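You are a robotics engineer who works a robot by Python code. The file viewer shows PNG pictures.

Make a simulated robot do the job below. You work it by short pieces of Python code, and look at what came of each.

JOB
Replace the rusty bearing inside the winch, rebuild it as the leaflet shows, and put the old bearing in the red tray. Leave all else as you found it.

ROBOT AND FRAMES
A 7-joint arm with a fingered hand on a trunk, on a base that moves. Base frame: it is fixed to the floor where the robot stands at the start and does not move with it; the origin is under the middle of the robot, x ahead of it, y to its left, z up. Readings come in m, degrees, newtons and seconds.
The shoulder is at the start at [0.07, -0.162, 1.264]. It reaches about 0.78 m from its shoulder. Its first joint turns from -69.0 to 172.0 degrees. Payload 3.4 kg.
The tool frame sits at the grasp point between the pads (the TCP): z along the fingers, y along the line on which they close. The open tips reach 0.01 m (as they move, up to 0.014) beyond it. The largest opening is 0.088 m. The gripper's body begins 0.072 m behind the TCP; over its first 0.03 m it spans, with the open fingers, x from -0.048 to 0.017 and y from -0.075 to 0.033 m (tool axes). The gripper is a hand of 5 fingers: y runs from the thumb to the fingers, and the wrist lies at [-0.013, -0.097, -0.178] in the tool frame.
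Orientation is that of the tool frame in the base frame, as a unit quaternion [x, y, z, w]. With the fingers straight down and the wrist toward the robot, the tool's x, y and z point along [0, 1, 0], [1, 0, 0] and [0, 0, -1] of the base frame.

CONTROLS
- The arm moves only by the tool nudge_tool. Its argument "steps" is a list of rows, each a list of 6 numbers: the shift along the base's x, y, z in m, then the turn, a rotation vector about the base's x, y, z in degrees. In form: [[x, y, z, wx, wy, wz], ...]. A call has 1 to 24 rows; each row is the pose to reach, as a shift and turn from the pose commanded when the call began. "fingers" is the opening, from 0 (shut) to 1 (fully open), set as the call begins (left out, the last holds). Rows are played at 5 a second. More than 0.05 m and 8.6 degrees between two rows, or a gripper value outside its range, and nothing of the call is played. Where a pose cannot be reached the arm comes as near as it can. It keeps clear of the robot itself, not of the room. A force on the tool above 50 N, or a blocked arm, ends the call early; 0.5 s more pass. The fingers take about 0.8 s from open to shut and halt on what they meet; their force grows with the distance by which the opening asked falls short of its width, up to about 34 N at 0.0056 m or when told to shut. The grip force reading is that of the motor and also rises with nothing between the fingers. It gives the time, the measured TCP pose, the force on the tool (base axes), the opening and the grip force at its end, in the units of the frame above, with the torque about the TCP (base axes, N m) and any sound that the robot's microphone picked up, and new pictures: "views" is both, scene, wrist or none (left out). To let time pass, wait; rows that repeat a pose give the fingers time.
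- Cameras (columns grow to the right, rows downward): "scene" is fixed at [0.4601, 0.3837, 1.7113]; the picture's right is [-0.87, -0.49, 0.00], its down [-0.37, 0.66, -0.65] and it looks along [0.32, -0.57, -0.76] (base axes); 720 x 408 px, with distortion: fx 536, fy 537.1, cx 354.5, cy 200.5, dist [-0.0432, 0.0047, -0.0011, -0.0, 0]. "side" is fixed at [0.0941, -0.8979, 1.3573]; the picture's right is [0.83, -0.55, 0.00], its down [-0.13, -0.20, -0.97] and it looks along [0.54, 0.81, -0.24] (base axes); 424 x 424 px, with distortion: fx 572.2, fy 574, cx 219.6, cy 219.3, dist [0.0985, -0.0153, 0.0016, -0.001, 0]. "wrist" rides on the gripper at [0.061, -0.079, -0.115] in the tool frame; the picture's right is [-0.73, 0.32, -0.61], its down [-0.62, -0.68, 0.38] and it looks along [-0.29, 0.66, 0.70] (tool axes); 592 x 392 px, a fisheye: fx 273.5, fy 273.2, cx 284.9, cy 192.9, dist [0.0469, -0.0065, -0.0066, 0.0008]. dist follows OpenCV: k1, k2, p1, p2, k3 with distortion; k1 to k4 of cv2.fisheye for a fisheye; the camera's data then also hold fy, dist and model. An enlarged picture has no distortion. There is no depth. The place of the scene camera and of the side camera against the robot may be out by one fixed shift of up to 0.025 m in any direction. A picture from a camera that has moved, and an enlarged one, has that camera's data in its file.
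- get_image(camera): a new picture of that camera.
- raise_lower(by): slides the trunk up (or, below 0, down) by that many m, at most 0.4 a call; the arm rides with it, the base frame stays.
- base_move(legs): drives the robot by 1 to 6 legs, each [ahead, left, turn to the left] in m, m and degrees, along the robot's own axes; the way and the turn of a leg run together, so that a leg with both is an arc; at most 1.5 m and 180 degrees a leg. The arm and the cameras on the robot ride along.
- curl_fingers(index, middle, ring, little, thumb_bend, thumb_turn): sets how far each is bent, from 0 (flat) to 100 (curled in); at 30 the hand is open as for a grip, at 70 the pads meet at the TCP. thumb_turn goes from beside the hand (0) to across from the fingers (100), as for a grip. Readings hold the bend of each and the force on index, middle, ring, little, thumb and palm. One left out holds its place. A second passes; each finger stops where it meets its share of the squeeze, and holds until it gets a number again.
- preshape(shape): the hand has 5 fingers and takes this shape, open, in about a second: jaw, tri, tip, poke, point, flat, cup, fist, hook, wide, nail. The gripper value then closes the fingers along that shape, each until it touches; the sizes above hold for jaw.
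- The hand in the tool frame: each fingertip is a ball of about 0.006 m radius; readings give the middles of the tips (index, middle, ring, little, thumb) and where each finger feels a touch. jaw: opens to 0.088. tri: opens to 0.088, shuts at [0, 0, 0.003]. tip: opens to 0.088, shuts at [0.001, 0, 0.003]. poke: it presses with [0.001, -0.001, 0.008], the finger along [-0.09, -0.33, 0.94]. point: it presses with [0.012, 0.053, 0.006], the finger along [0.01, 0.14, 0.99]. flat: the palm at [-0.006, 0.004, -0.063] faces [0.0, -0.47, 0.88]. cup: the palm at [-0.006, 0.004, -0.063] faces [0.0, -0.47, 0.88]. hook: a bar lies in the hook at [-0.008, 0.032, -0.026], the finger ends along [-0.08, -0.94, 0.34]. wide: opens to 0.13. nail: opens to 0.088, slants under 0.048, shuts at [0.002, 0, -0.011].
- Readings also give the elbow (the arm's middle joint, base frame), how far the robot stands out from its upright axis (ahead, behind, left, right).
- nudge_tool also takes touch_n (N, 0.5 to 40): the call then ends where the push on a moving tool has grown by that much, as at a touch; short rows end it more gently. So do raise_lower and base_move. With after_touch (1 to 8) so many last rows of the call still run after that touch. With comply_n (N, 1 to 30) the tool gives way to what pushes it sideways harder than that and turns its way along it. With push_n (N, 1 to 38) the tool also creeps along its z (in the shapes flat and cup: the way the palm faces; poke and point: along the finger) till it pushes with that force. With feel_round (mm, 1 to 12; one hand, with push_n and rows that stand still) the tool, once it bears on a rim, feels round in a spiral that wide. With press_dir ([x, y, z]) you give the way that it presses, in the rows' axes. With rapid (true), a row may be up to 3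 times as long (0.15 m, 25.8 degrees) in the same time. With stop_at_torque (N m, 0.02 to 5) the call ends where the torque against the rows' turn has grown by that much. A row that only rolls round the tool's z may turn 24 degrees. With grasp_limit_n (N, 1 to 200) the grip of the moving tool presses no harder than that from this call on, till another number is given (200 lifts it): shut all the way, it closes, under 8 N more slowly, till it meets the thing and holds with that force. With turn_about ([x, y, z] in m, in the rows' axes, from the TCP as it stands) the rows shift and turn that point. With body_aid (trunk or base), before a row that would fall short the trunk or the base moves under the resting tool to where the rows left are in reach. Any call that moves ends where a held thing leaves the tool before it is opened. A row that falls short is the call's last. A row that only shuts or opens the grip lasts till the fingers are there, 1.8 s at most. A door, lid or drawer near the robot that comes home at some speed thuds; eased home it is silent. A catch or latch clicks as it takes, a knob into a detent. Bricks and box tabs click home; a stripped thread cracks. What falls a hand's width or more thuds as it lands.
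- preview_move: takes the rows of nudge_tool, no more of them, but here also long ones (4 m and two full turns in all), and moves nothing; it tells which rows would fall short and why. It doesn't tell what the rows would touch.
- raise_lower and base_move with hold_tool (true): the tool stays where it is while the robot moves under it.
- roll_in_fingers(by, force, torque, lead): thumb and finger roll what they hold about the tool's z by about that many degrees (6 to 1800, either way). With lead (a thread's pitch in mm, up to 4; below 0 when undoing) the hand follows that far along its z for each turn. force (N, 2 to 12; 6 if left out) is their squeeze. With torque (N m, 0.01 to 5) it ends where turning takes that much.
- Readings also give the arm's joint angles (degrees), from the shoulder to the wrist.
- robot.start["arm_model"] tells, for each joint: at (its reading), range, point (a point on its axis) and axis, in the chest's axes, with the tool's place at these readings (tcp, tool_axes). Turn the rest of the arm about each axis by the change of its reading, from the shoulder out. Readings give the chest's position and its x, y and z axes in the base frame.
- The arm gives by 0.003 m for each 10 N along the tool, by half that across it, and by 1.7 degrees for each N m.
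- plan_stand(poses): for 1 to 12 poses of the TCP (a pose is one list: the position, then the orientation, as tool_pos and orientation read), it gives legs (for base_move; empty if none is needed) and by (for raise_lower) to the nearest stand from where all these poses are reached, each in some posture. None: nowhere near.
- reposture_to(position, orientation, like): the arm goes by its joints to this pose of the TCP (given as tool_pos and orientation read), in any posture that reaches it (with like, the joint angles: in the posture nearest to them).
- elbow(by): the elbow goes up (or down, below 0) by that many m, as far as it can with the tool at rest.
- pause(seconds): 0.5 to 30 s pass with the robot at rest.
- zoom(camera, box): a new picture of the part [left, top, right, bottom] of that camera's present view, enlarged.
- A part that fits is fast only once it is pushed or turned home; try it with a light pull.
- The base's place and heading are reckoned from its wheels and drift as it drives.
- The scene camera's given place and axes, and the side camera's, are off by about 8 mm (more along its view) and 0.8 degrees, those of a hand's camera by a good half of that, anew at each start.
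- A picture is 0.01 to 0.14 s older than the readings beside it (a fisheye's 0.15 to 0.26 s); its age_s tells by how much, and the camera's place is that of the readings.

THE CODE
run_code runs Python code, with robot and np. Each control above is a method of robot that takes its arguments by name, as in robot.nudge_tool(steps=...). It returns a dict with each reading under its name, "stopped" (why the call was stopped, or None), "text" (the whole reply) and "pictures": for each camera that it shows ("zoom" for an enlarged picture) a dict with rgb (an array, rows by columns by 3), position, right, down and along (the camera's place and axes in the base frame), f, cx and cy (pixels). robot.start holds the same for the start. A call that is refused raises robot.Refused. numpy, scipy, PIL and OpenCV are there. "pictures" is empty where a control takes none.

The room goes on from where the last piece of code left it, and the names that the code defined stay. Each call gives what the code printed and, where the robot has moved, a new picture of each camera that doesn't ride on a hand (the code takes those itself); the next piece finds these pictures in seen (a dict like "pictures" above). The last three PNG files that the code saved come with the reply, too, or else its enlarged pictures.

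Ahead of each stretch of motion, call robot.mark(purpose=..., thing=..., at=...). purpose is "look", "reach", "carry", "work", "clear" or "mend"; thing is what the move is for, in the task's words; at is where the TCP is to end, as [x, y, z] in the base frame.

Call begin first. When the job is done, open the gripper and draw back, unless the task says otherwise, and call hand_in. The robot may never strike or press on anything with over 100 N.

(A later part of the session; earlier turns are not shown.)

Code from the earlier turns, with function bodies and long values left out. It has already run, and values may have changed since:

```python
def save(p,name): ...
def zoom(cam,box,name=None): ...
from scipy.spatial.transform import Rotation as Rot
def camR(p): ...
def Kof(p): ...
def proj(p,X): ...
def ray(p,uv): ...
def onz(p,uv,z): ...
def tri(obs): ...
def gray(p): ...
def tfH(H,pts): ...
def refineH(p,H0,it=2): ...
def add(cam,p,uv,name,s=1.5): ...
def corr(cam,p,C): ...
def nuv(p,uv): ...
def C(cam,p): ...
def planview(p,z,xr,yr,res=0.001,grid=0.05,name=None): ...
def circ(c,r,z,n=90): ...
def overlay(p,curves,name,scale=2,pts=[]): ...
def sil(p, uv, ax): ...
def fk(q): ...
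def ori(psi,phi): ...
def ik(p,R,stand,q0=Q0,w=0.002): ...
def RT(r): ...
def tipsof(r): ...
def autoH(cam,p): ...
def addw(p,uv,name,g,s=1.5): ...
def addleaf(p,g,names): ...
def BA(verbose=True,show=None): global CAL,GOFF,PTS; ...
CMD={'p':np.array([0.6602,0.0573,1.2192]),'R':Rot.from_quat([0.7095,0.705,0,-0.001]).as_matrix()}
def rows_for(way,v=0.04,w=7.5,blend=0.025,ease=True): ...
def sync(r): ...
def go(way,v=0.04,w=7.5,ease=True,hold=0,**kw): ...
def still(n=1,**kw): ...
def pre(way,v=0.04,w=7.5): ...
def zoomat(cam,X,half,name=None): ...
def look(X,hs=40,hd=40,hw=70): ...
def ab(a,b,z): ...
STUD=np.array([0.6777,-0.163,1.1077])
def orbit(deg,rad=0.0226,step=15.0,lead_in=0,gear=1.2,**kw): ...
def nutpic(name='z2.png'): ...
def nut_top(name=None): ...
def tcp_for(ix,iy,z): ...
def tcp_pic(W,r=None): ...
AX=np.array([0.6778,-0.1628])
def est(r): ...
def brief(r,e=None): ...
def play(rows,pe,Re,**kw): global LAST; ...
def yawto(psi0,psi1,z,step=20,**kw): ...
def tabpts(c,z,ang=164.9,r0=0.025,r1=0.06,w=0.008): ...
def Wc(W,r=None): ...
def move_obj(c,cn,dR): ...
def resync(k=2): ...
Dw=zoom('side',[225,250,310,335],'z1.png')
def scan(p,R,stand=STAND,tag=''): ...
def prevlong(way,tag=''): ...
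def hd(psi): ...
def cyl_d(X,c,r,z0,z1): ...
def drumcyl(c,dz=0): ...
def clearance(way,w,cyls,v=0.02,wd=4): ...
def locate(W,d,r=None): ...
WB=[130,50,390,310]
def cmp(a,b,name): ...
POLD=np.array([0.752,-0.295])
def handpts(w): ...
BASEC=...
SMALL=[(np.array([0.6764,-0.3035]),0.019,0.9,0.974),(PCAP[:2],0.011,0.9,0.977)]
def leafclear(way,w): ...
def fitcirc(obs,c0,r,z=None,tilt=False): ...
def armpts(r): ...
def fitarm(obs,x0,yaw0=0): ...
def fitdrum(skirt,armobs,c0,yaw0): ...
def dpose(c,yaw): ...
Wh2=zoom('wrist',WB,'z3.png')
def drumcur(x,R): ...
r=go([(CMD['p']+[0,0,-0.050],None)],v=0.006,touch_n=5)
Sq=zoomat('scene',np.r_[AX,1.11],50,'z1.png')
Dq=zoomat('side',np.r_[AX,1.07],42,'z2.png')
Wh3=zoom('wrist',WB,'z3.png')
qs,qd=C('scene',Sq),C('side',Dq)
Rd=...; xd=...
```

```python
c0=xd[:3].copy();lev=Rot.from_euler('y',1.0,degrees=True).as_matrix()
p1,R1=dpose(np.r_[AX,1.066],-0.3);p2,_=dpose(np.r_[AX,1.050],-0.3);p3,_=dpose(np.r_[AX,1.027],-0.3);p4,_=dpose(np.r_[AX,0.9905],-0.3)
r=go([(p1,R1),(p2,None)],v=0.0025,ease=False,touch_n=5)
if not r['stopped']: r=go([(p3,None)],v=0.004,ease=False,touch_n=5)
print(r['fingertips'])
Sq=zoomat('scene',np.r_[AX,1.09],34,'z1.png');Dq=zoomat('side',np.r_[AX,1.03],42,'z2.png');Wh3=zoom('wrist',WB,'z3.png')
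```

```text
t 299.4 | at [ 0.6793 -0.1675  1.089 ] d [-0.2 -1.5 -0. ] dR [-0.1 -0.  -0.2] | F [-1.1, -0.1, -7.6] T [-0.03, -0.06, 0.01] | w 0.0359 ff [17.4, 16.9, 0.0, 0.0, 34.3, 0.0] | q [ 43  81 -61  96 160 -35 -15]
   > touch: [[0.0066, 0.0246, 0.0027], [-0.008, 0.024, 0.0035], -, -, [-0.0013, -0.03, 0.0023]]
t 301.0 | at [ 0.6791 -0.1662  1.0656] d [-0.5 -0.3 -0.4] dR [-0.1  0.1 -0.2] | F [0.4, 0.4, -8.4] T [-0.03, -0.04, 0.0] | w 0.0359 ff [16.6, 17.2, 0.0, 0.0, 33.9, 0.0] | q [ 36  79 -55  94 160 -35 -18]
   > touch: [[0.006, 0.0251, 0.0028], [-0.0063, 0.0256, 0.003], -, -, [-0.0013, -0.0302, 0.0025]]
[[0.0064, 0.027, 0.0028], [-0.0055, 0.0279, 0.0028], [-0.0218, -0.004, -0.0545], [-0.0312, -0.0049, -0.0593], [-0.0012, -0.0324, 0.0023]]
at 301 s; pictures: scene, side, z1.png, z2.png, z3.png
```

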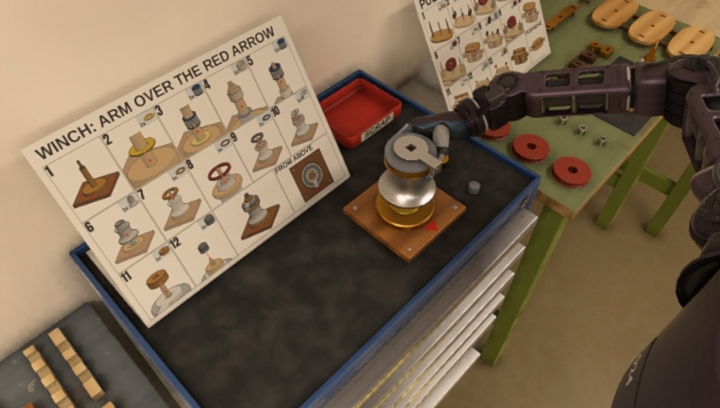

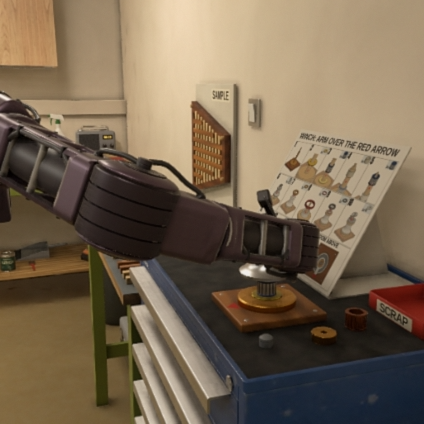

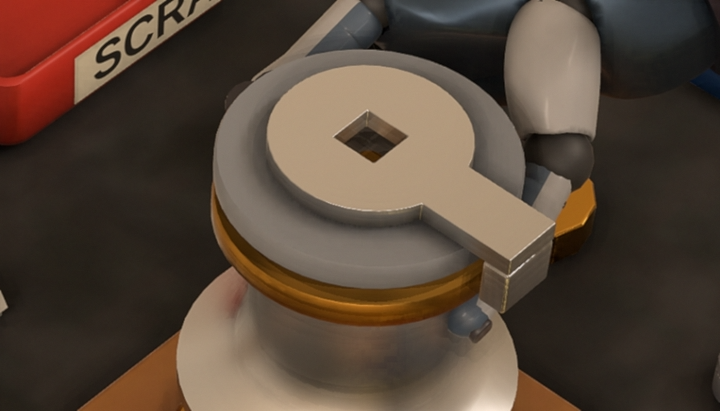

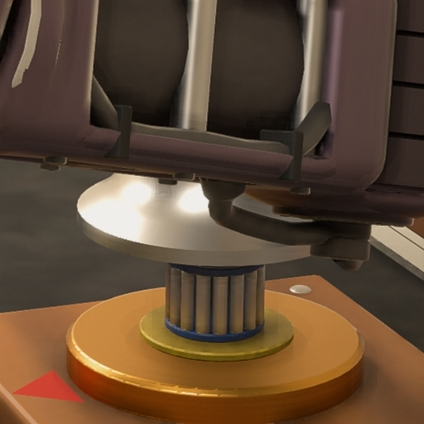

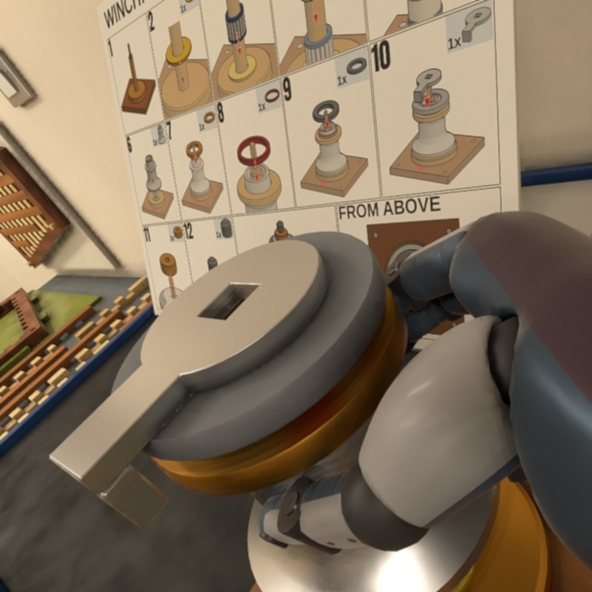

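```python
xa=fitarm([(C('scene',Sq),dict(hFL=(333,137),hFR=(367,110),hNR=(408,135),hNL=(374,163),tL=(510,261),tR=(555,224),nL=(421,204),nR=(471,165))),
  (Wc(Wh3),dict(hNL=(198,316),hFL=(231,284),hFR=(260,285),hNR=(226,319),tL=(50,457),tR=(77,478),nR=(178,376)))],np.r_[AX,1.116])
print(onz(C('scene',Sq),(370.5,136.3),1.027+0.0892)[0][:2]-AX)
```

```text
arm centre(top) [ 0.6782 -0.1633  1.1162] off axis mm [ 0.4 -0.5] rot about U,V,z [-1.6  0.1 -0.4] rms 1.0
[ 0.0005 -0.0005]
at 301 s; pictures: none, as the robot has not moved
```

```python
r=go([(p4+[-0.0002,0.0002,0.007],None)],v=0.004,ease=False,touch_n=5)
if not r['stopped']: r=go([(p4+[-0.0002,0.0002,-0.007],None)],v=0.002,ease=False,touch_n=8)
print(r['fingertips'],p4)
Sq=zoom('scene',[355,135,475,205],'z1.png');Dq=zoom('side',[225,250,310,335]);Wh3=zoom('wrist',WB,'z3.png');cmp(Dw,Dq,'z2.png')
```

```text
t 303.0 | at [ 0.6795 -0.1673  1.036 ] d [ 0.1 -1.6 -0.5] dR [-0.1  0.1 -0.2] | F [0.3, -0.3, -8.1] T [-0.04, -0.03, 0.0] | w 0.0359 ff [16.7, 17.2, 0.0, 0.1, 33.9, 0.0] | q [ 20  72 -36  90 150 -38 -15]
   > touch: [[0.0057, 0.0259, 0.0035], [-0.0061, 0.0252, 0.0035], -, -, [-0.0005, -0.0304, 0.0019]]
t 305.1 | at [ 0.6805 -0.1676  1.0291] d [ 1.2 -1.9 -0. ] dR [-0.1 -0.7 -0.2] | F [0.5, -0.8, -3.5] T [-0.03, -0.12, -0.02] | w 0.0359 ff [17.2, 16.4, 0.0, 0.0, 33.0, 0.1] | q [ 15  69 -30  89 145 -40 -13]
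   > touch: [[0.0058, 0.0253, 0.0033], [-0.0074, 0.0253, 0.0032], -, -, [0.0007, -0.0302, 0.0021]]
   > stopped in row 7: the force on the tool changed by as much as was asked; the commanded pose now lies on the row's line, as far along as the tool got
[[0.0064, 0.027, 0.0028], [-0.007, 0.0278, 0.0032], [-0.0218, -0.004, -0.0545], [-0.0312, -0.0046, -0.0603], [0.0015, -0.0332, 0.0032]] [ 0.6796 -0.1659  1.0295]
at 305 s; pictures: scene, side, z1.png, z3.png, z2.png
```

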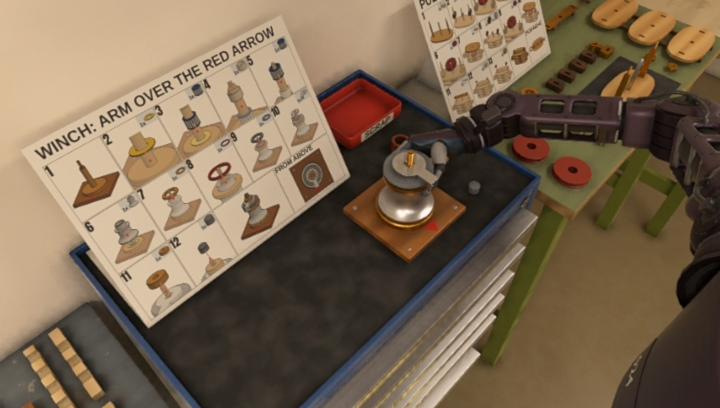

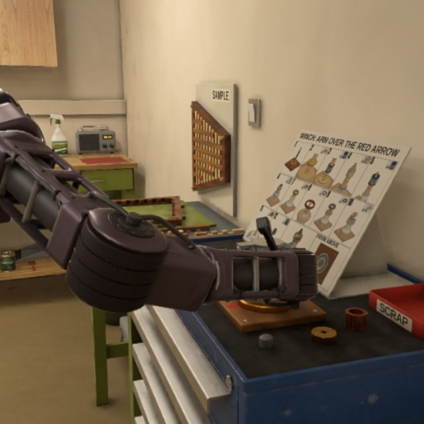

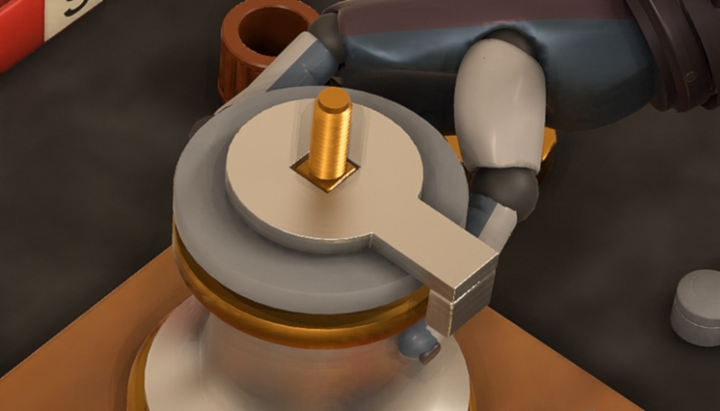

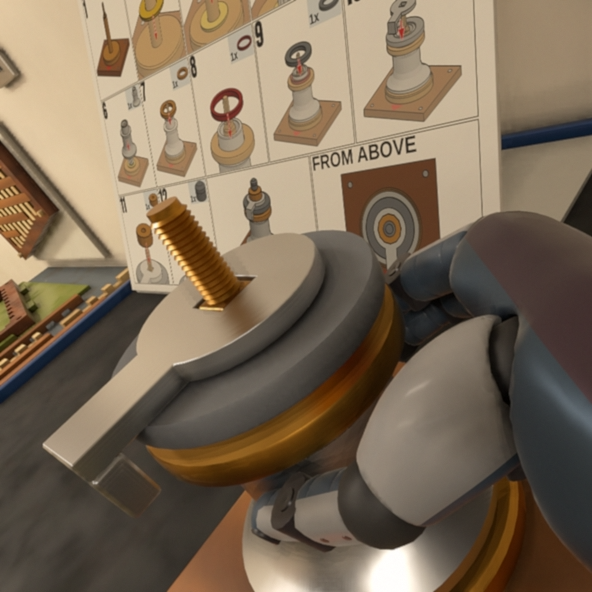

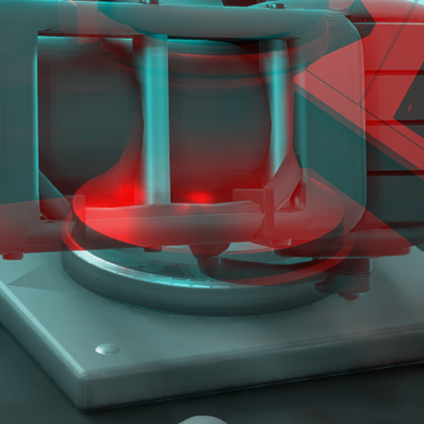

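```python
CMD['p']=CMD['p']+[0.0006,-0.0015,0]
robot.mark(purpose='clear',thing='winch drum',at=[AX[0],AX[1]-0.064,1.05])
r=still(fingers=1.0)
NUTXY=np.array([0.6764,-0.3035]);OLD=[(POLD,0.017,0.9,0.986)]
way=[(np.r_[AX+[0.001,-0.036],1.033],None),(np.r_[AX+[0,-0.07],1.05],ori(94,38)),(np.r_[NUTXY+[0,0.025],1.05],ori(105,68)),(np.r_[NUTXY,1.02],ori(120,90))]
clearance(way,0.085,BASEC+drumcyl(AX)+SMALL+OLD,v=0.015);pre(way,0.025,6)
r=go(way,v=0.022,w=6)
robot.mark(purpose='reach',thing='winch nut',at=[*NUTXY,0.971])
r=robot.preshape(shape='tip');LAST=r;SHAPE='tip'
r=go([(np.r_[NUTXY,0.990],None)],v=0.015,fingers=0.62)
S3,D3,W3=look(np.r_[NUTXY,0.975],hs=34,hd=35,hw=70)
```

```text
t 311.4 | at [ 0.6818 -0.1676  1.028 ] d [ 1.8 -0.4 -1.1] dR [-0.3 -0.1 -0.3] | F [-0.9, 0.0, -0.6] T [0.0, 0.01, 0.02] | w 0.0824 ff [0.0, 0.0, 0.0, 0.1, 0.0, 0.1] | q [ 16  69 -30  89 144 -40 -12]
   > mean force: [-0.03, 0.09, -0.23]
clearance mm [10 13 16 19 23 28 33 36 39 42 46 49 53 55 53 49 45 41 37 33 29 27]
15 rows; every row is in reach
fingertips at the last pose, as now bent (base frame): [[0.716, -0.271, 1.017], [0.724, -0.282, 1.016], [0.683, -0.322, 1.066], [0.687, -0.331, 1.071], [0.633, -0.326, 1.018]]
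t 315.0 | at [ 0.6754 -0.3018  1.0186] d [-1.   1.7 -1.4] dR [-0.1  0.1  0.3] | F [-0.3, -0.1, 0.7] T [0.0, 0.0, 0.01] | w 0.0823 ff [0.0, 0.1, 0.1, 0.1, 0.0, 0.0] | q [ 31  77 -34  90  96 -54 -30]
t 317.3 | at [ 0.6752 -0.3035  0.9887] d [-1.2 -0.  -1.3] dR [0.1 0.1 0.2] | F [1.0, -0.1, -0.4] T [-0.02, 0.0, -0.01] | w 0.0547 ff [0.0, 0.1, 0.0, 0.0, 0.0, 0.0] | q [ 28  75 -34  87  96 -51 -32]
at 317 s; pictures: scene, side, z1.png, z2.png, z3.png
```

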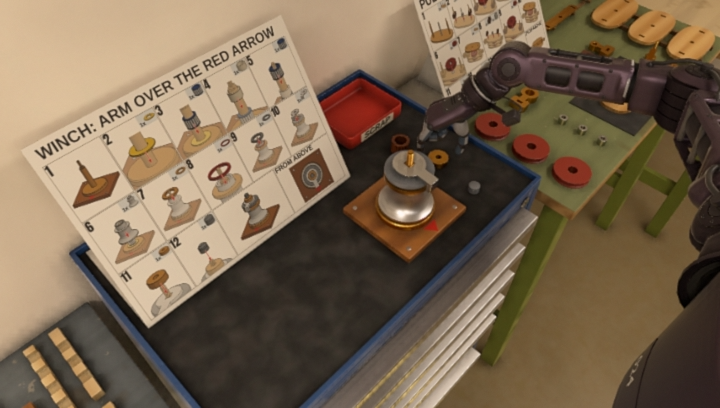

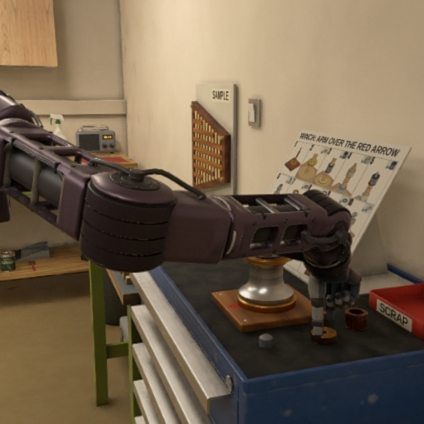

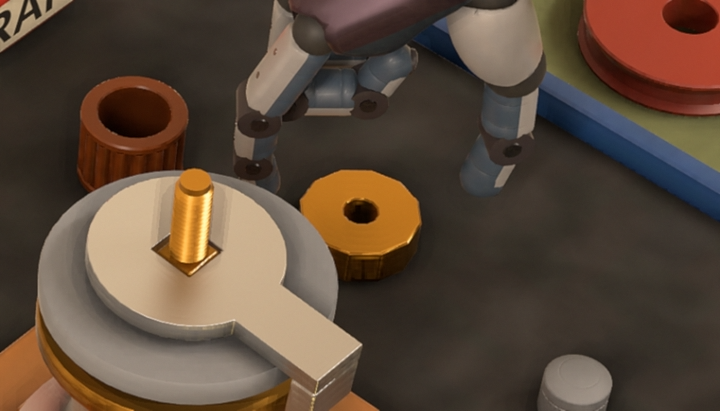

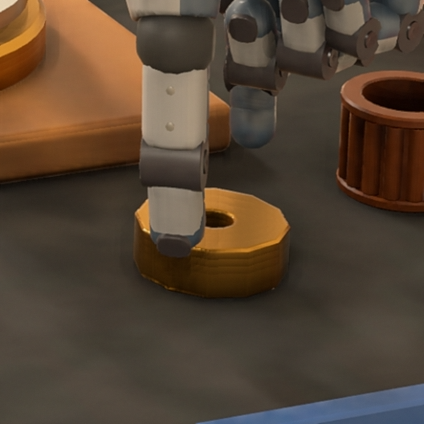

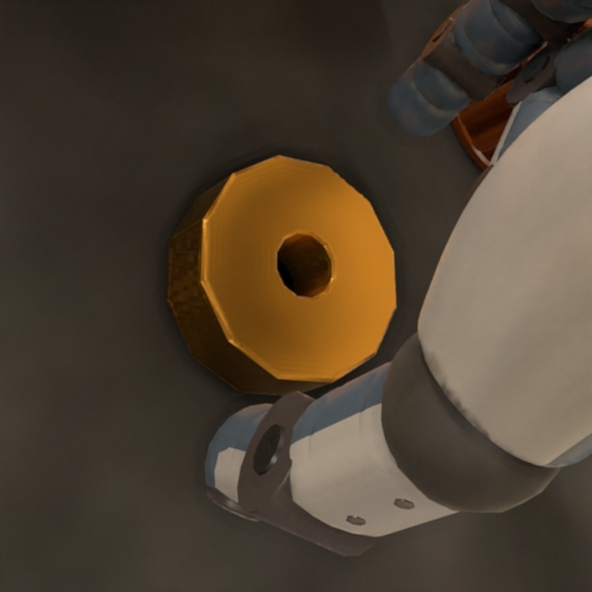

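```python
qs,qd=C('scene',S3),C('side',D3);R=RT(LAST)[1];ft=np.array(LAST['fingertips'])
ti=tri([(qs,(263,179)),(qd,(252,124))]);tt=tri([(qs,(480,178)),(qd,(176,230))]);tn=tri([(qs,(361,210)),(qd,(213,219))])
tcp=((ti[0]-R@ft[0])+(tt[0]-R@ft[4]))/2;print(ti,tt,tn,tcp,CMD['p'],sep='\n')
w=C('wrist',W3);w['position']=w['position']+tcp-tcp_pic(W3);print(onz(w,(305,264),tn[0][2]))
```

```text
(array([ 0.7038, -0.2879,  0.9877]), [np.float64(3.8789908445341e-05), np.float64(3.878990844518853e-05)])
(array([ 0.6459, -0.3216,  0.9866]), [np.float64(0.0003624544888279251), np.float64(0.0003624544888277157)])
(array([ 0.6762, -0.3032,  0.9744]), [np.float64(2.9711355978857347e-05), np.float64(2.971135597875941e-05)])
[ 0.6753 -0.3047  0.9896]
[ 0.6764 -0.3035  0.99  ]
[[ 0.6766 -0.3037  0.9744]]
at 317 s; pictures: none, as the robot has not moved
```

```python
CMD['p']=np.array([0.6753,-0.3043,0.9893])
r=go([([0.6768,-0.3031,0.979],None),([0.6768,-0.3031,0.9722],None)],v=0.007)
r=still(4,fingers=0.0,grasp_limit_n=10)
print(r['fingertips'])
robot.mark(purpose='carry',thing='winch nut',at=[*AX,1.098])
way=[([0.6768,-0.3031,1.05],None),([0.677,-0.275,1.115],ori(135,90)),(np.r_[AX+[0,-0.04],1.135],ori(160,90)),(np.r_[AX+0.0005*hd(80),1.130],ori(170,90)),(np.r_[AX+0.0005*hd(80),1.121],None)]
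clearance(way,0.04,BASEC+drumcyl(AX)+OLD,v=0.02);pre(way,0.028,6)
r=go(way,v=0.028,w=6)
S3,D3,W3=look(np.r_[AX,1.112],hs=24,hd=24,hw=60)
```

```text
t 318.5 | at [ 0.6757 -0.3008  0.9715] d [-1.1  2.3 -0.7] dR [0.1 0.1 0.2] | F [-0.5, -0.1, 0.0] T [0.02, 0.02, -0.02] | w 0.0547 ff [0.0, 0.1, 0.1, 0.0, 0.0, 0.1] | q [ 27  74 -35  86  95 -50 -33]
t 320.9 | at [ 0.6757 -0.3009  0.9719] d [-1.1  2.2 -0.3] dR [-0.1  0.1  0.2] | F [-0.3, 0.0, -0.6] T [-0.01, 0.0, -0.01] | w 0.0294 ff [9.4, 0.1, 0.0, 0.0, 9.4, 0.0] | q [ 27  74 -35  86  95 -50 -33]
   > mean force: [0.1, -0.15, 0.09]
   > touch: [[0.0011, 0.016, 0.0028], -, -, -, [-0.0007, -0.0197, 0.0033]]
[[0.001, 0.0199, 0.0032], [-0.0066, -0.0026, -0.0469], [-0.0219, -0.0051, -0.0524], [-0.03, -0.0061, -0.0588], [-0.0004, -0.0252, 0.0032]]
clearance mm [11 31 42 57 70 67 62 60 54 47 43 39 29 22 17 15 21 16]
13 rows; every row is in reach
fingertips at the last pose, as now bent (base frame): [[0.682, -0.14, 1.118], [0.686, -0.163, 1.169], [0.7, -0.169, 1.174], [0.708, -0.17, 1.179], [0.676, -0.183, 1.118]]
t 324.0 | at [ 0.6786 -0.1617  1.1208] d [ 0.7  0.6 -0.2] dR [ 0.1 -0.1  0.2] | F [0.4, -0.2, -1.9] T [0.01, 0.01, 0.04] | w 0.03 ff [9.5, 0.0, 0.1, 0.0, 9.6, 0.0] | q [ 80  65 -71  90 117 -79 -58]
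   > touch: [[0.0014, 0.0158, 0.0033], -, -, -, [0.0, -0.019, 0.0019]]
at 324 s; pictures: scene, side, z1.png, z2.png, z3.png
```

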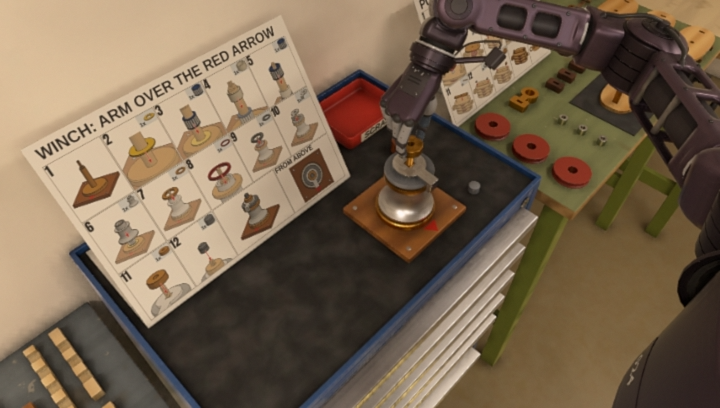

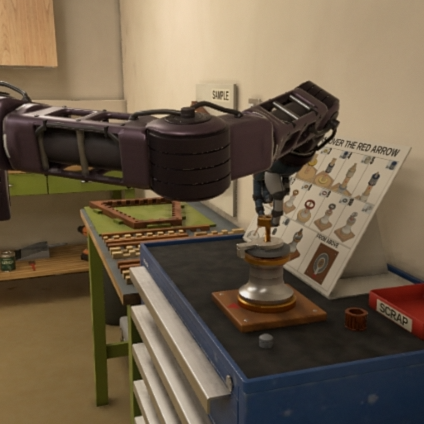

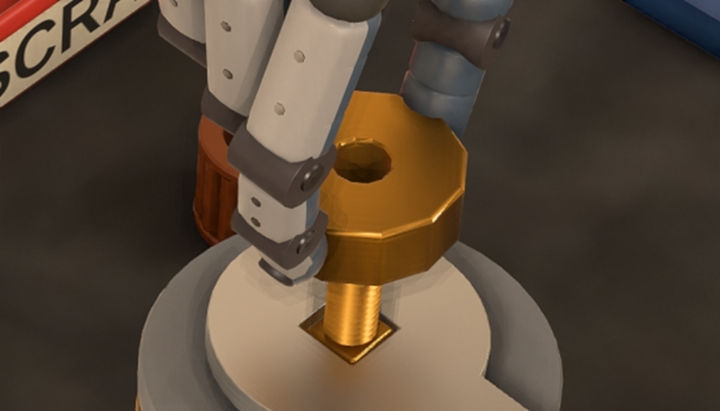

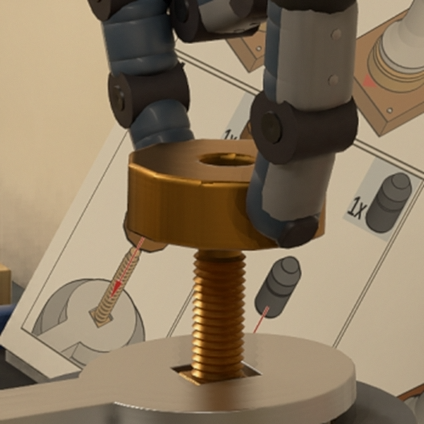

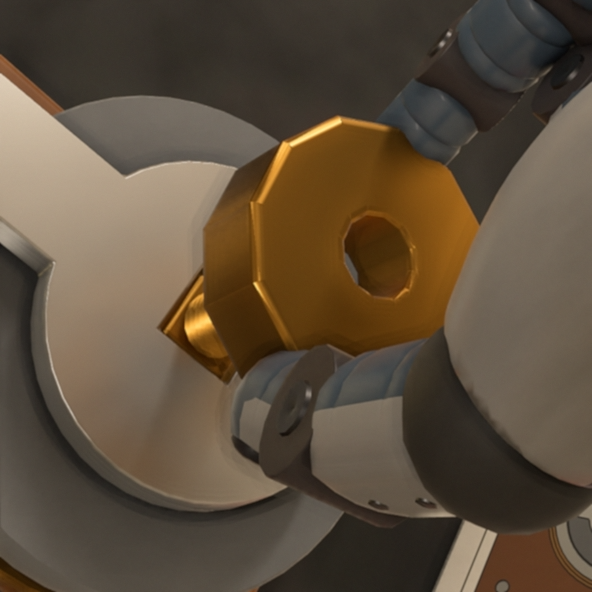

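```python
qs,qd=C('scene',S3),C('side',D3)
tn=tri([(qs,(361.5,160.5)),(qd,(228,159))]);print(tn,(tn[0][:2]-AX)*1000)
print(proj(qs,np.r_[AX,1.09]),'stud seen x 353',proj(qd,np.r_[AX,1.1]),'stud seen x 219')
print(onz(Wc(W3),(379,254),tn[0][2])[0][:2]-AX)
def poly(c,r,z,a0=0): return circ(c,r,z,60)
overlay(qs,[circ(tn[0],0.019,tn[0][2],48),circ(tn[0],0.019,tn[0][2]-0.012,48),circ(tn[0],0.0055,tn[0][2],20)],'z1.png');overlay(qd,[circ(tn[0],0.019,tn[0][2],48),circ(tn[0],0.019,tn[0][2]-0.012,48),circ(tn[0],0.0055,tn[0][2],20)],'z2.png')
```

```text
(array([ 0.6791, -0.1633,  1.1235]), [np.float64(2.4514798699052282e-05), np.float64(2.4514798699180408e-05)]) [ 1.2605 -0.4749]
[[351.9992 297.7733]] stud seen x 353 [[218.5976 281.1118]] stud seen x 219
[ 0.0005 -0.0006]
at 324 s; pictures: z1.png, z2.png
```

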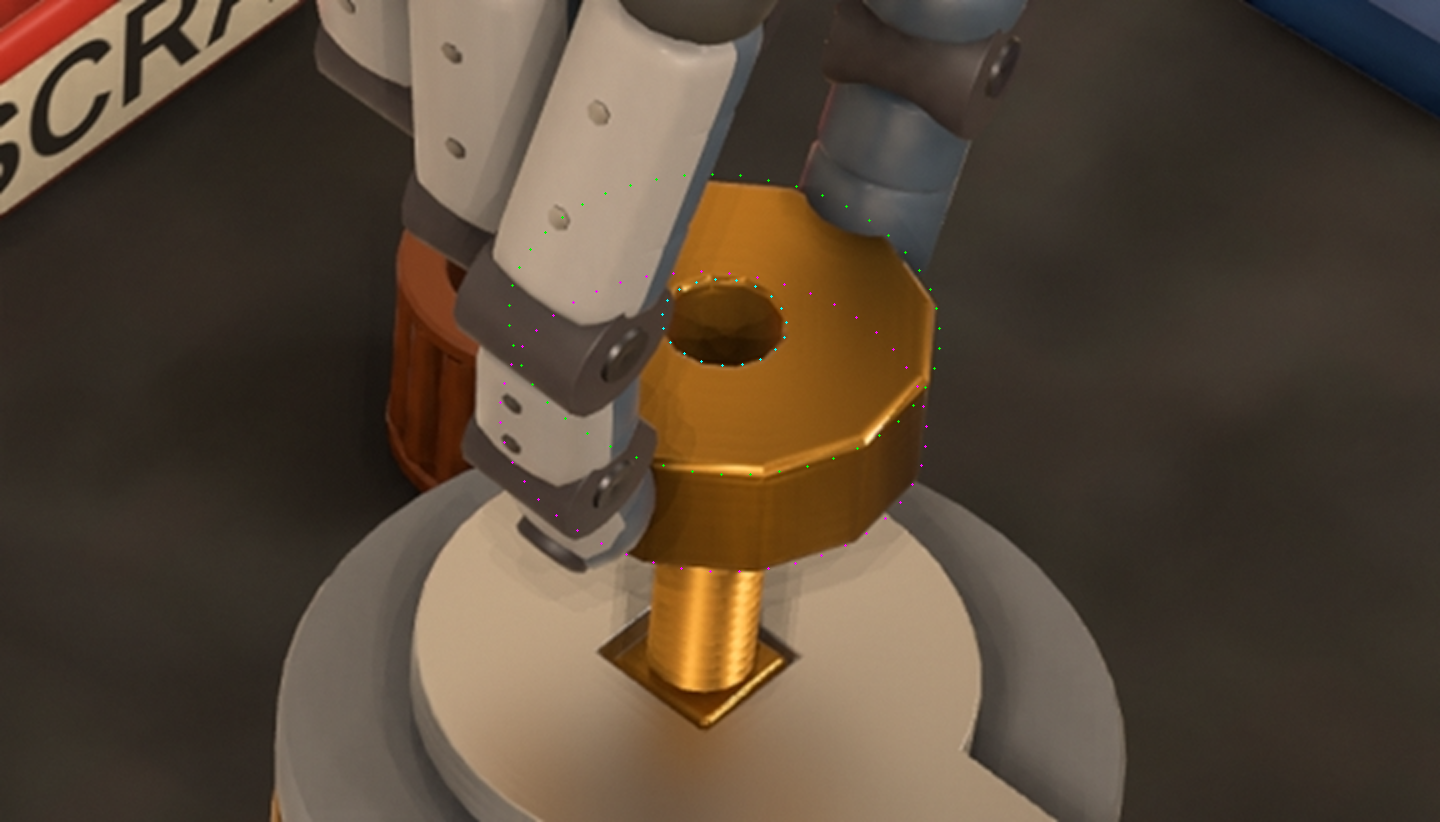

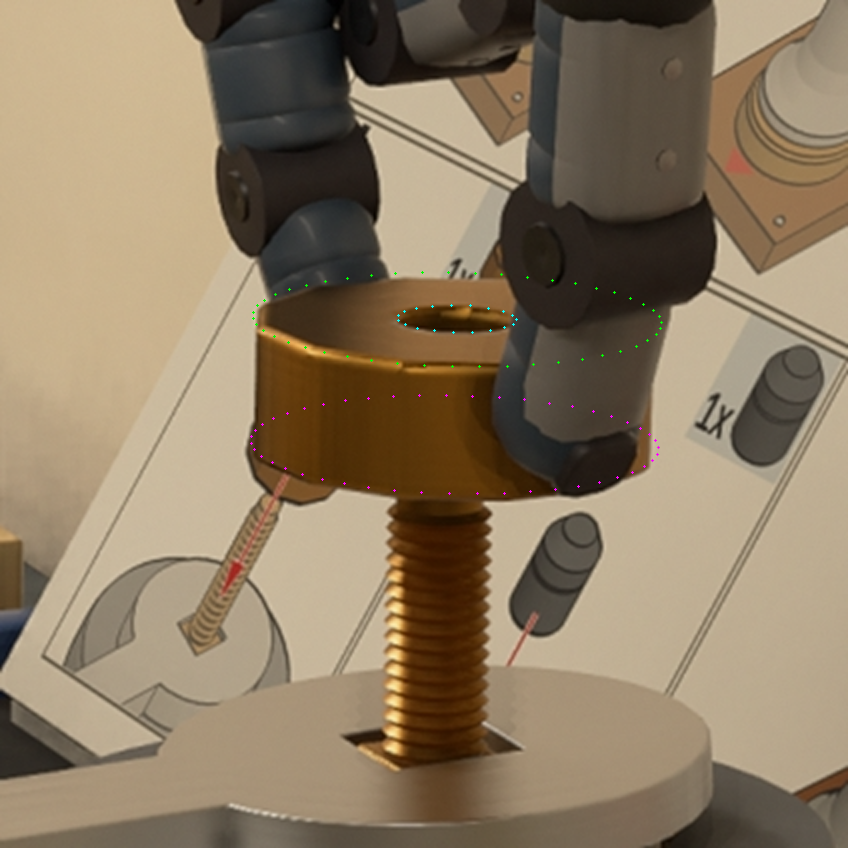

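```python
g=CMD['p'][:2]-[0.0012,-0.0005]
r=go([(np.r_[g,1.1195],None),(np.r_[g,1.094],None)],v=0.002,ease=False,touch_n=3.5)
print(nut_top('z2.png'),r['fingertips'])
S4=zoomat('scene',STUD,24,'z1.png');W4=zoomat('wrist',STUD,60,'z3.png');
```

```text
t 327.3 | at [ 0.6785 -0.1604  1.0976] d [1.9 1.4 0. ] dR [ 0.1 -0.2  0.2] | F [0.2, -1.1, -1.0] T [0.0, 0.01, -0.01] | w 0.0308 ff [9.0, 0.0, 0.0, 0.0, 10.3, 0.0] | q [ 84  66 -80  90 119 -74 -60]
   > touch: [[0.0014, 0.0161, 0.0031], -, -, -, [0.0001, -0.0196, 0.0024]]
   > stopped in row 14: the force on the tool changed by as much as was asked; the commanded pose now lies on the row's line, as far along as the tool got
(np.float64(1.0888999999999989), np.float64(1.1003999999999976)) [[0.001, 0.0199, 0.0032], [-0.007, -0.0021, -0.0492], [-0.0207, -0.0034, -0.0547], [-0.0307, -0.0052, -0.0588], [0.0012, -0.0244, 0.002]]
at 327 s; pictures: scene, side, z2.png, z1.png, z3.png
```

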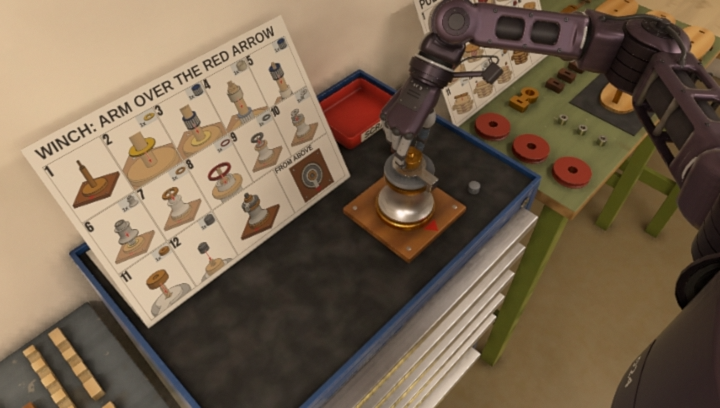

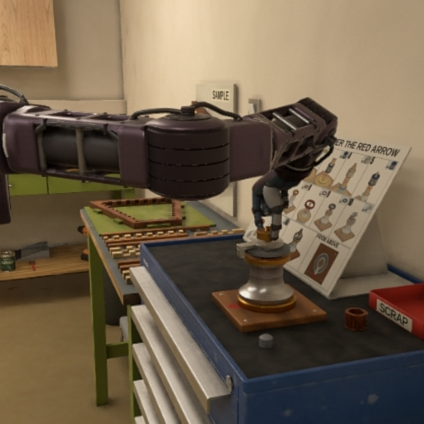

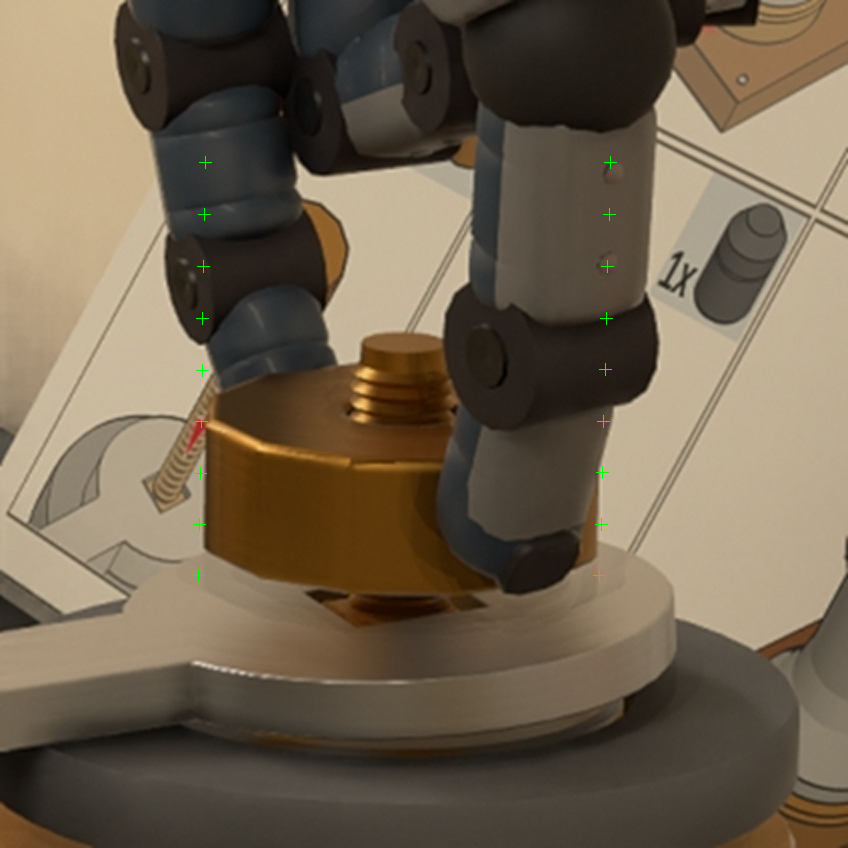

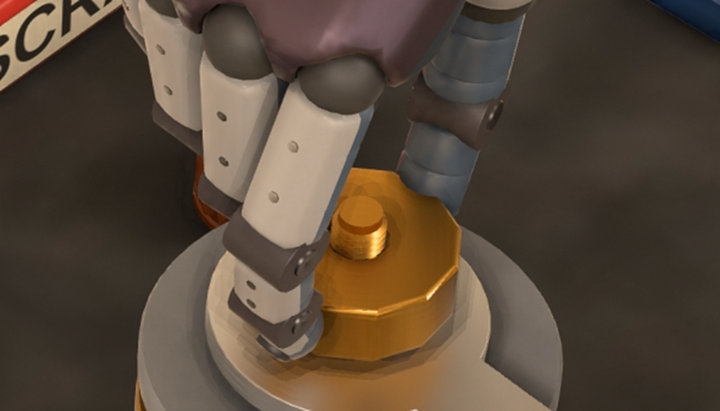

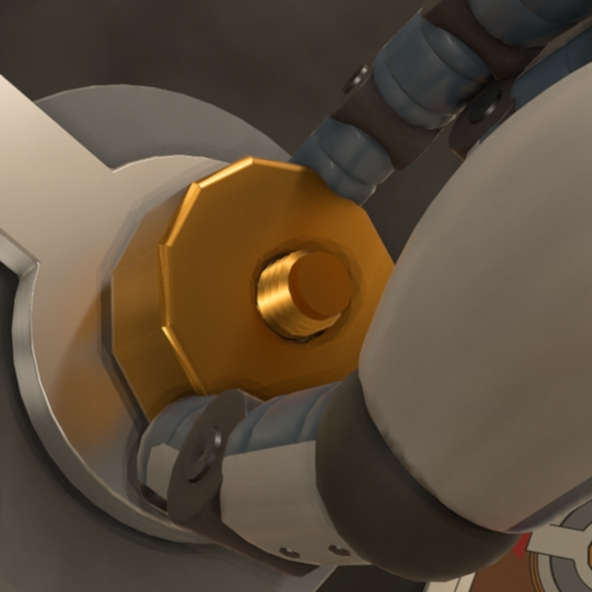

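```python
CMD['p']=CMD['p']+[0.0016,0.0008,0]
def turn(deg,dz,step=18,ctool=(0.0003,-0.0013),**kw):
    n=int(np.ceil(abs(deg)/step));k=np.arange(1,n+1)/n;c=CMD['R']@np.r_[ctool,0];rows=[]
    for t in k:
        Rz=Rot.from_euler('z',deg*t,degrees=True).as_matrix();rows.append(np.r_[c-Rz@c+[0,0,dz*min(1,t*2)/2+dz*t/2],0,0,deg*t])
    rows=np.array(rows);hold=kw.pop('hold',0);p0,R0=CMD['p'].copy(),CMD['R'].copy()
    r=play(np.vstack([rows]+[rows[-1:]]*hold),p0+rows[-1,:3],Rz@R0,**kw)
    if r['stopped']:
        a=np.degrees(Rot.from_matrix(RT(r)[1]@R0.T).as_rotvec()[2]);Rz=Rot.from_euler('z',a,degrees=True).as_matrix();t=np.clip(a/deg,0,1)
        CMD['R']=Rz@R0;CMD['p']=p0+c-Rz@c+[0,0,dz*min(1,t*2)/2+dz*t/2];print('turned',round(a,1))
    return r
robot.mark(purpose='work',thing='winch nut',at=[*AX,1.092])
r=turn(-125,-0.0016,stop_at_torque=0.2,hold=2)
print(nut_top('z2.png'),r['fingertips'])
S4=zoomat('scene',STUD,24,'z1.png');W4=zoomat('wrist',STUD,60,'z3.png');
```

```text
t 329.5 | at [ 0.6783 -0.1618  1.0974] d [-0.2  1.6  1.4] dR [ 0.  -0.1  0.3] | F [0.4, -1.0, 2.1] T [-0.03, -0.02, 0.02] | w 0.0284 ff [9.7, 0.1, 0.0, 0.1, 9.2, 0.0] | q [ 124   53 -132  122   64  -81  114]
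   > mean force: [-0.44, -2.46, 1.53]
   > touch: [[-0.0014, 0.0173, 0.0035], -, -, -, [0.002, -0.0184, 0.0031]]
(np.float64(1.088399999999999), np.float64(1.0996999999999977)) [[-0.0009, 0.0205, 0.003], [-0.007, -0.0021, -0.0492], [-0.0207, -0.0034, -0.0547], [-0.0307, -0.0052, -0.0588], [0.0017, -0.0222, 0.0027]]
at 330 s; pictures: scene, side, z2.png, z1.png, z3.png
```

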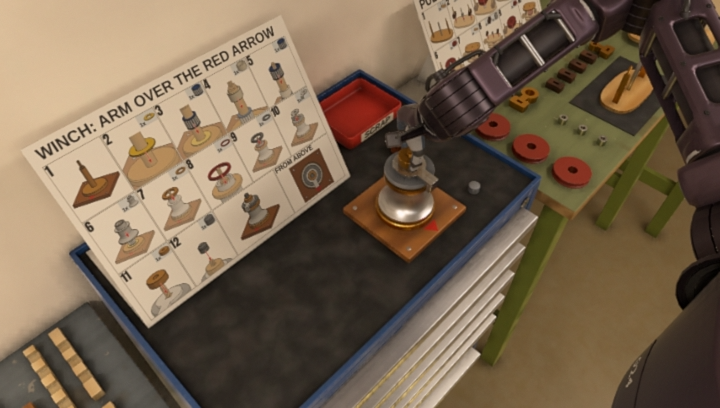

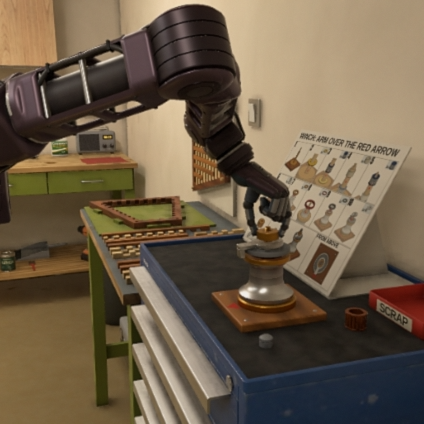

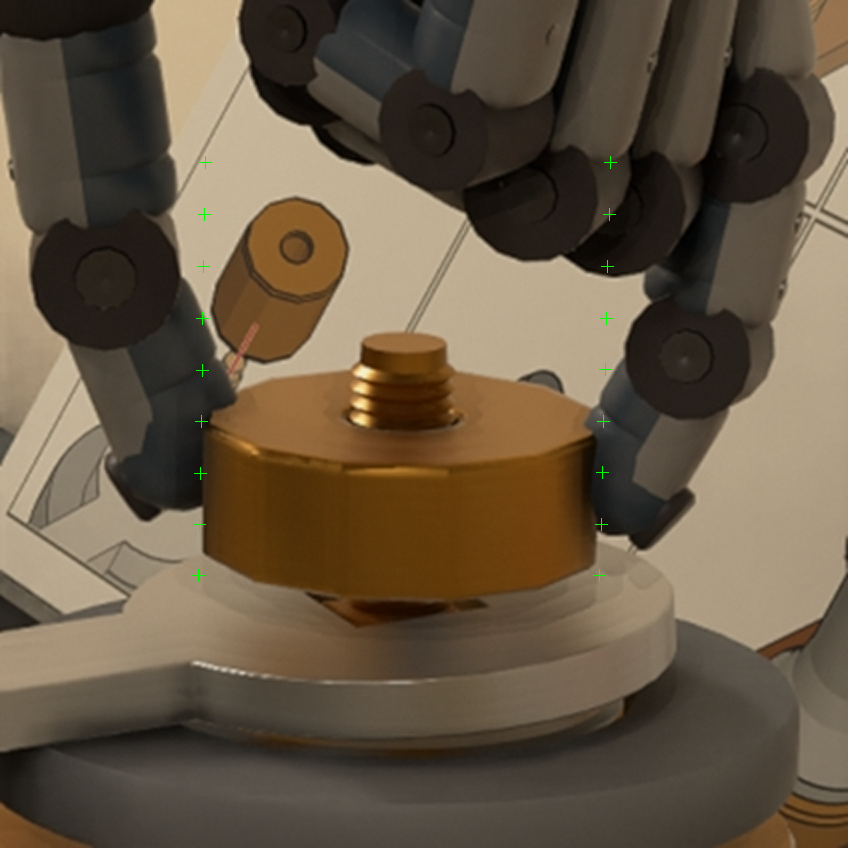

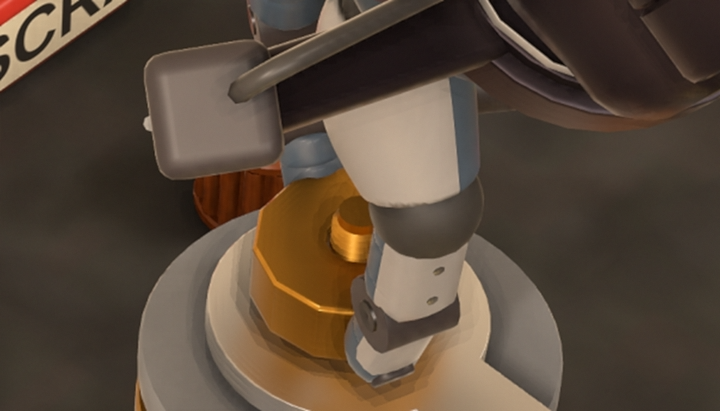

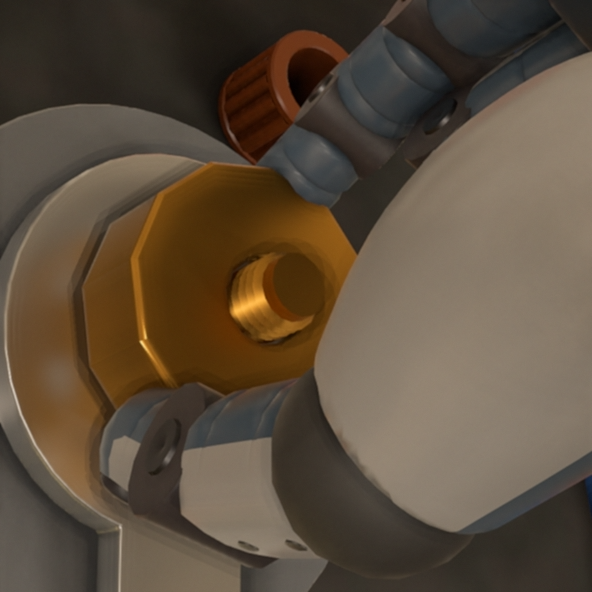

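```python
CMD['p']=CMD['p']+[0,0.0008,0.0006]
r=still(fingers=0.6)
r=yawto(45,150,1.0972)
IDX=np.array([-0.0003,0.0325,0.0]);SP={'ang':60.0,'z':1.0972}
r=orbit(-360,rad=0.0175,step=360/21,lead_in=3,touch_n=14,gear=0.85)
print(nut_top('z2.png'),r['fingertips'])
S4=zoomat('scene',STUD,24,'z1.png');
```

```text
t 331.1 | at [ 0.6778 -0.1626  1.0967] d [-0.6  0.   0.1] dR [-0.1  0.3  0.2] | F [-0.4, 0.2, -1.2] T [0.02, 0.0, 0.01] | w 0.0538 ff [0.0, 0.0, 0.0, 0.1, 0.0, 0.0] | q [ 124   53 -132  122   64  -81  114]
   > mean force: [0.05, -0.17, 0.65]
t 332.8 | at [ 0.6766 -0.1613  1.098 ] d [-1.2  1.5  0.8] dR [ 0.3 -0.1  0.1] | F [-0.8, -0.9, -0.6] T [-0.02, 0.03, 0.01] | w 0.0538 ff [0.0, 0.0, 0.1, 0.0, 0.0, 0.0] | q [ 111   71 -116  100  120  -53  -42]
t 338.4 | at [ 0.6687 -0.174   1.0957] d [-1.4  1.7 -0.2] dR [ 0.2 -0.1  0.5] | F [0.9, 4.1, 0.0] T [0.04, -0.03, 0.08] | w 0.055 ff [3.8, 0.1, 0.1, 0.0, 0.0, 0.0] | q [ 108   73 -112  100  119  -55  -44]
   > touch: [[-0.0011, 0.0324, 0.0031], -, -, -, -]
(np.float64(1.087099999999999), np.float64(1.0984999999999978)) [[0.0, 0.0353, 0.0033], [-0.0067, -0.0033, -0.0398], [-0.0209, -0.0066, -0.0471], [-0.0309, -0.0065, -0.0516], [0.0005, -0.0326, 0.0031]]
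at 338 s; pictures: scene, side, z2.png, z1.png
```

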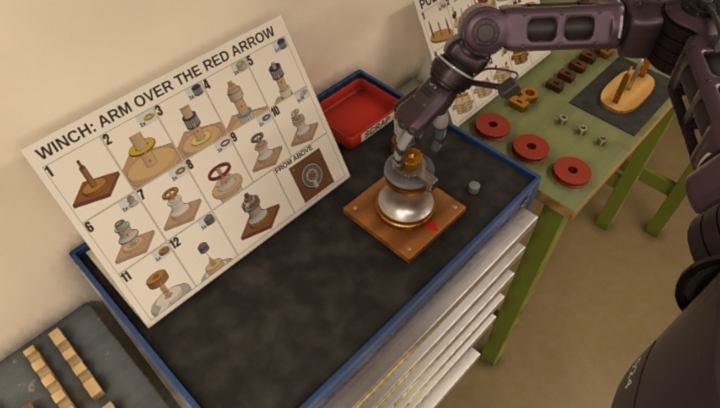

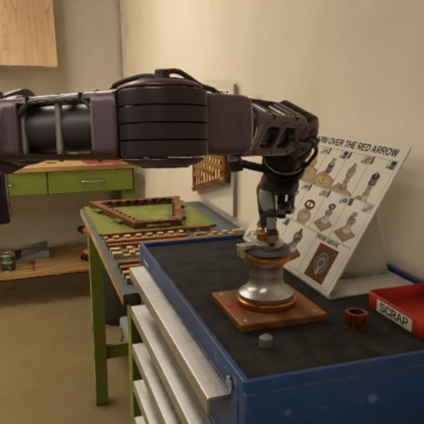

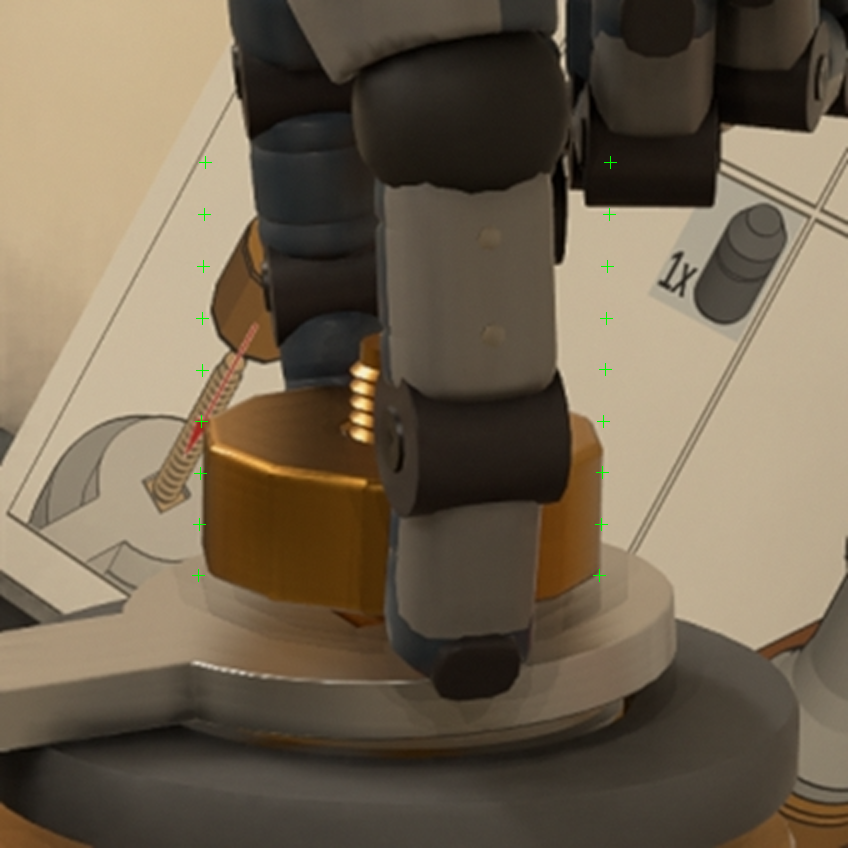

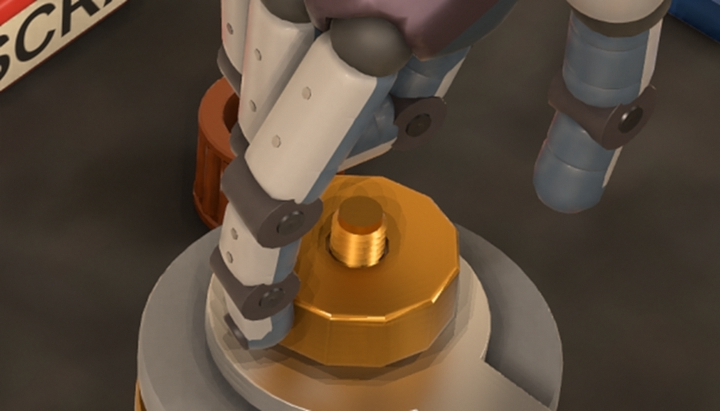

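```python
for gear in (0.7,0.35,0.0):
    r=orbit(-360,rad=0.0175,step=20,touch_n=12,gear=gear)
    h=nut_top('z2.png');print(h)
    if r['stopped'] or (h and h[1]<1.0948): break
S4=zoomat('scene',STUD,24,'z1.png');
```

```text
t 343.3 | at [ 0.6695 -0.1739  1.0946] d [-0.8  1.9 -0.3] dR [ 0.2 -0.1  0.5] | F [-0.5, 3.2, -0.6] T [0.01, -0.01, 0.1] | w 0.0568 ff [4.0, 0.0, 0.0, 0.0, 0.1, 0.0] | q [ 109   73 -112  100  119  -55  -44]
   > touch: [[-0.0011, 0.0311, 0.004], -, -, -, -]
(np.float64(1.0856999999999992), np.float64(1.096999999999998))
t 348.1 | at [ 0.671  -0.1756  1.0945] d [0.7 0.2 0.1] dR [ 0.1 -0.1  0.3] | F [2.1, 2.3, 0.7] T [-0.01, -0.02, -0.04] | w 0.0582 ff [2.3, 0.0, 0.0, 0.0, 0.0, 0.1] | q [ 110   73 -114  100  120  -55  -44]
   > touch: [[-0.0015, 0.0332, 0.0032], -, -, -, -]
(np.float64(1.0843999999999994), np.float64(1.0956999999999981))
t 353.0 | at [ 0.6704 -0.1724  1.0947] d [0.2 3.4 0.4] dR [ 0.2 -0.1  0.5] | F [-0.9, 4.4, 0.5] T [0.05, -0.02, 0.09] | w 0.0553 ff [4.3, 0.1, 0.0, 0.0, 0.1, 0.0] | q [ 107   73 -112  100  119  -55  -44]
   > touch: [[-0.001, 0.0313, 0.0035], -, -, -, -]
(np.float64(1.0830999999999995), np.float64(1.0943999999999983))
at 353 s; pictures: scene, side, z2.png, z1.png
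```

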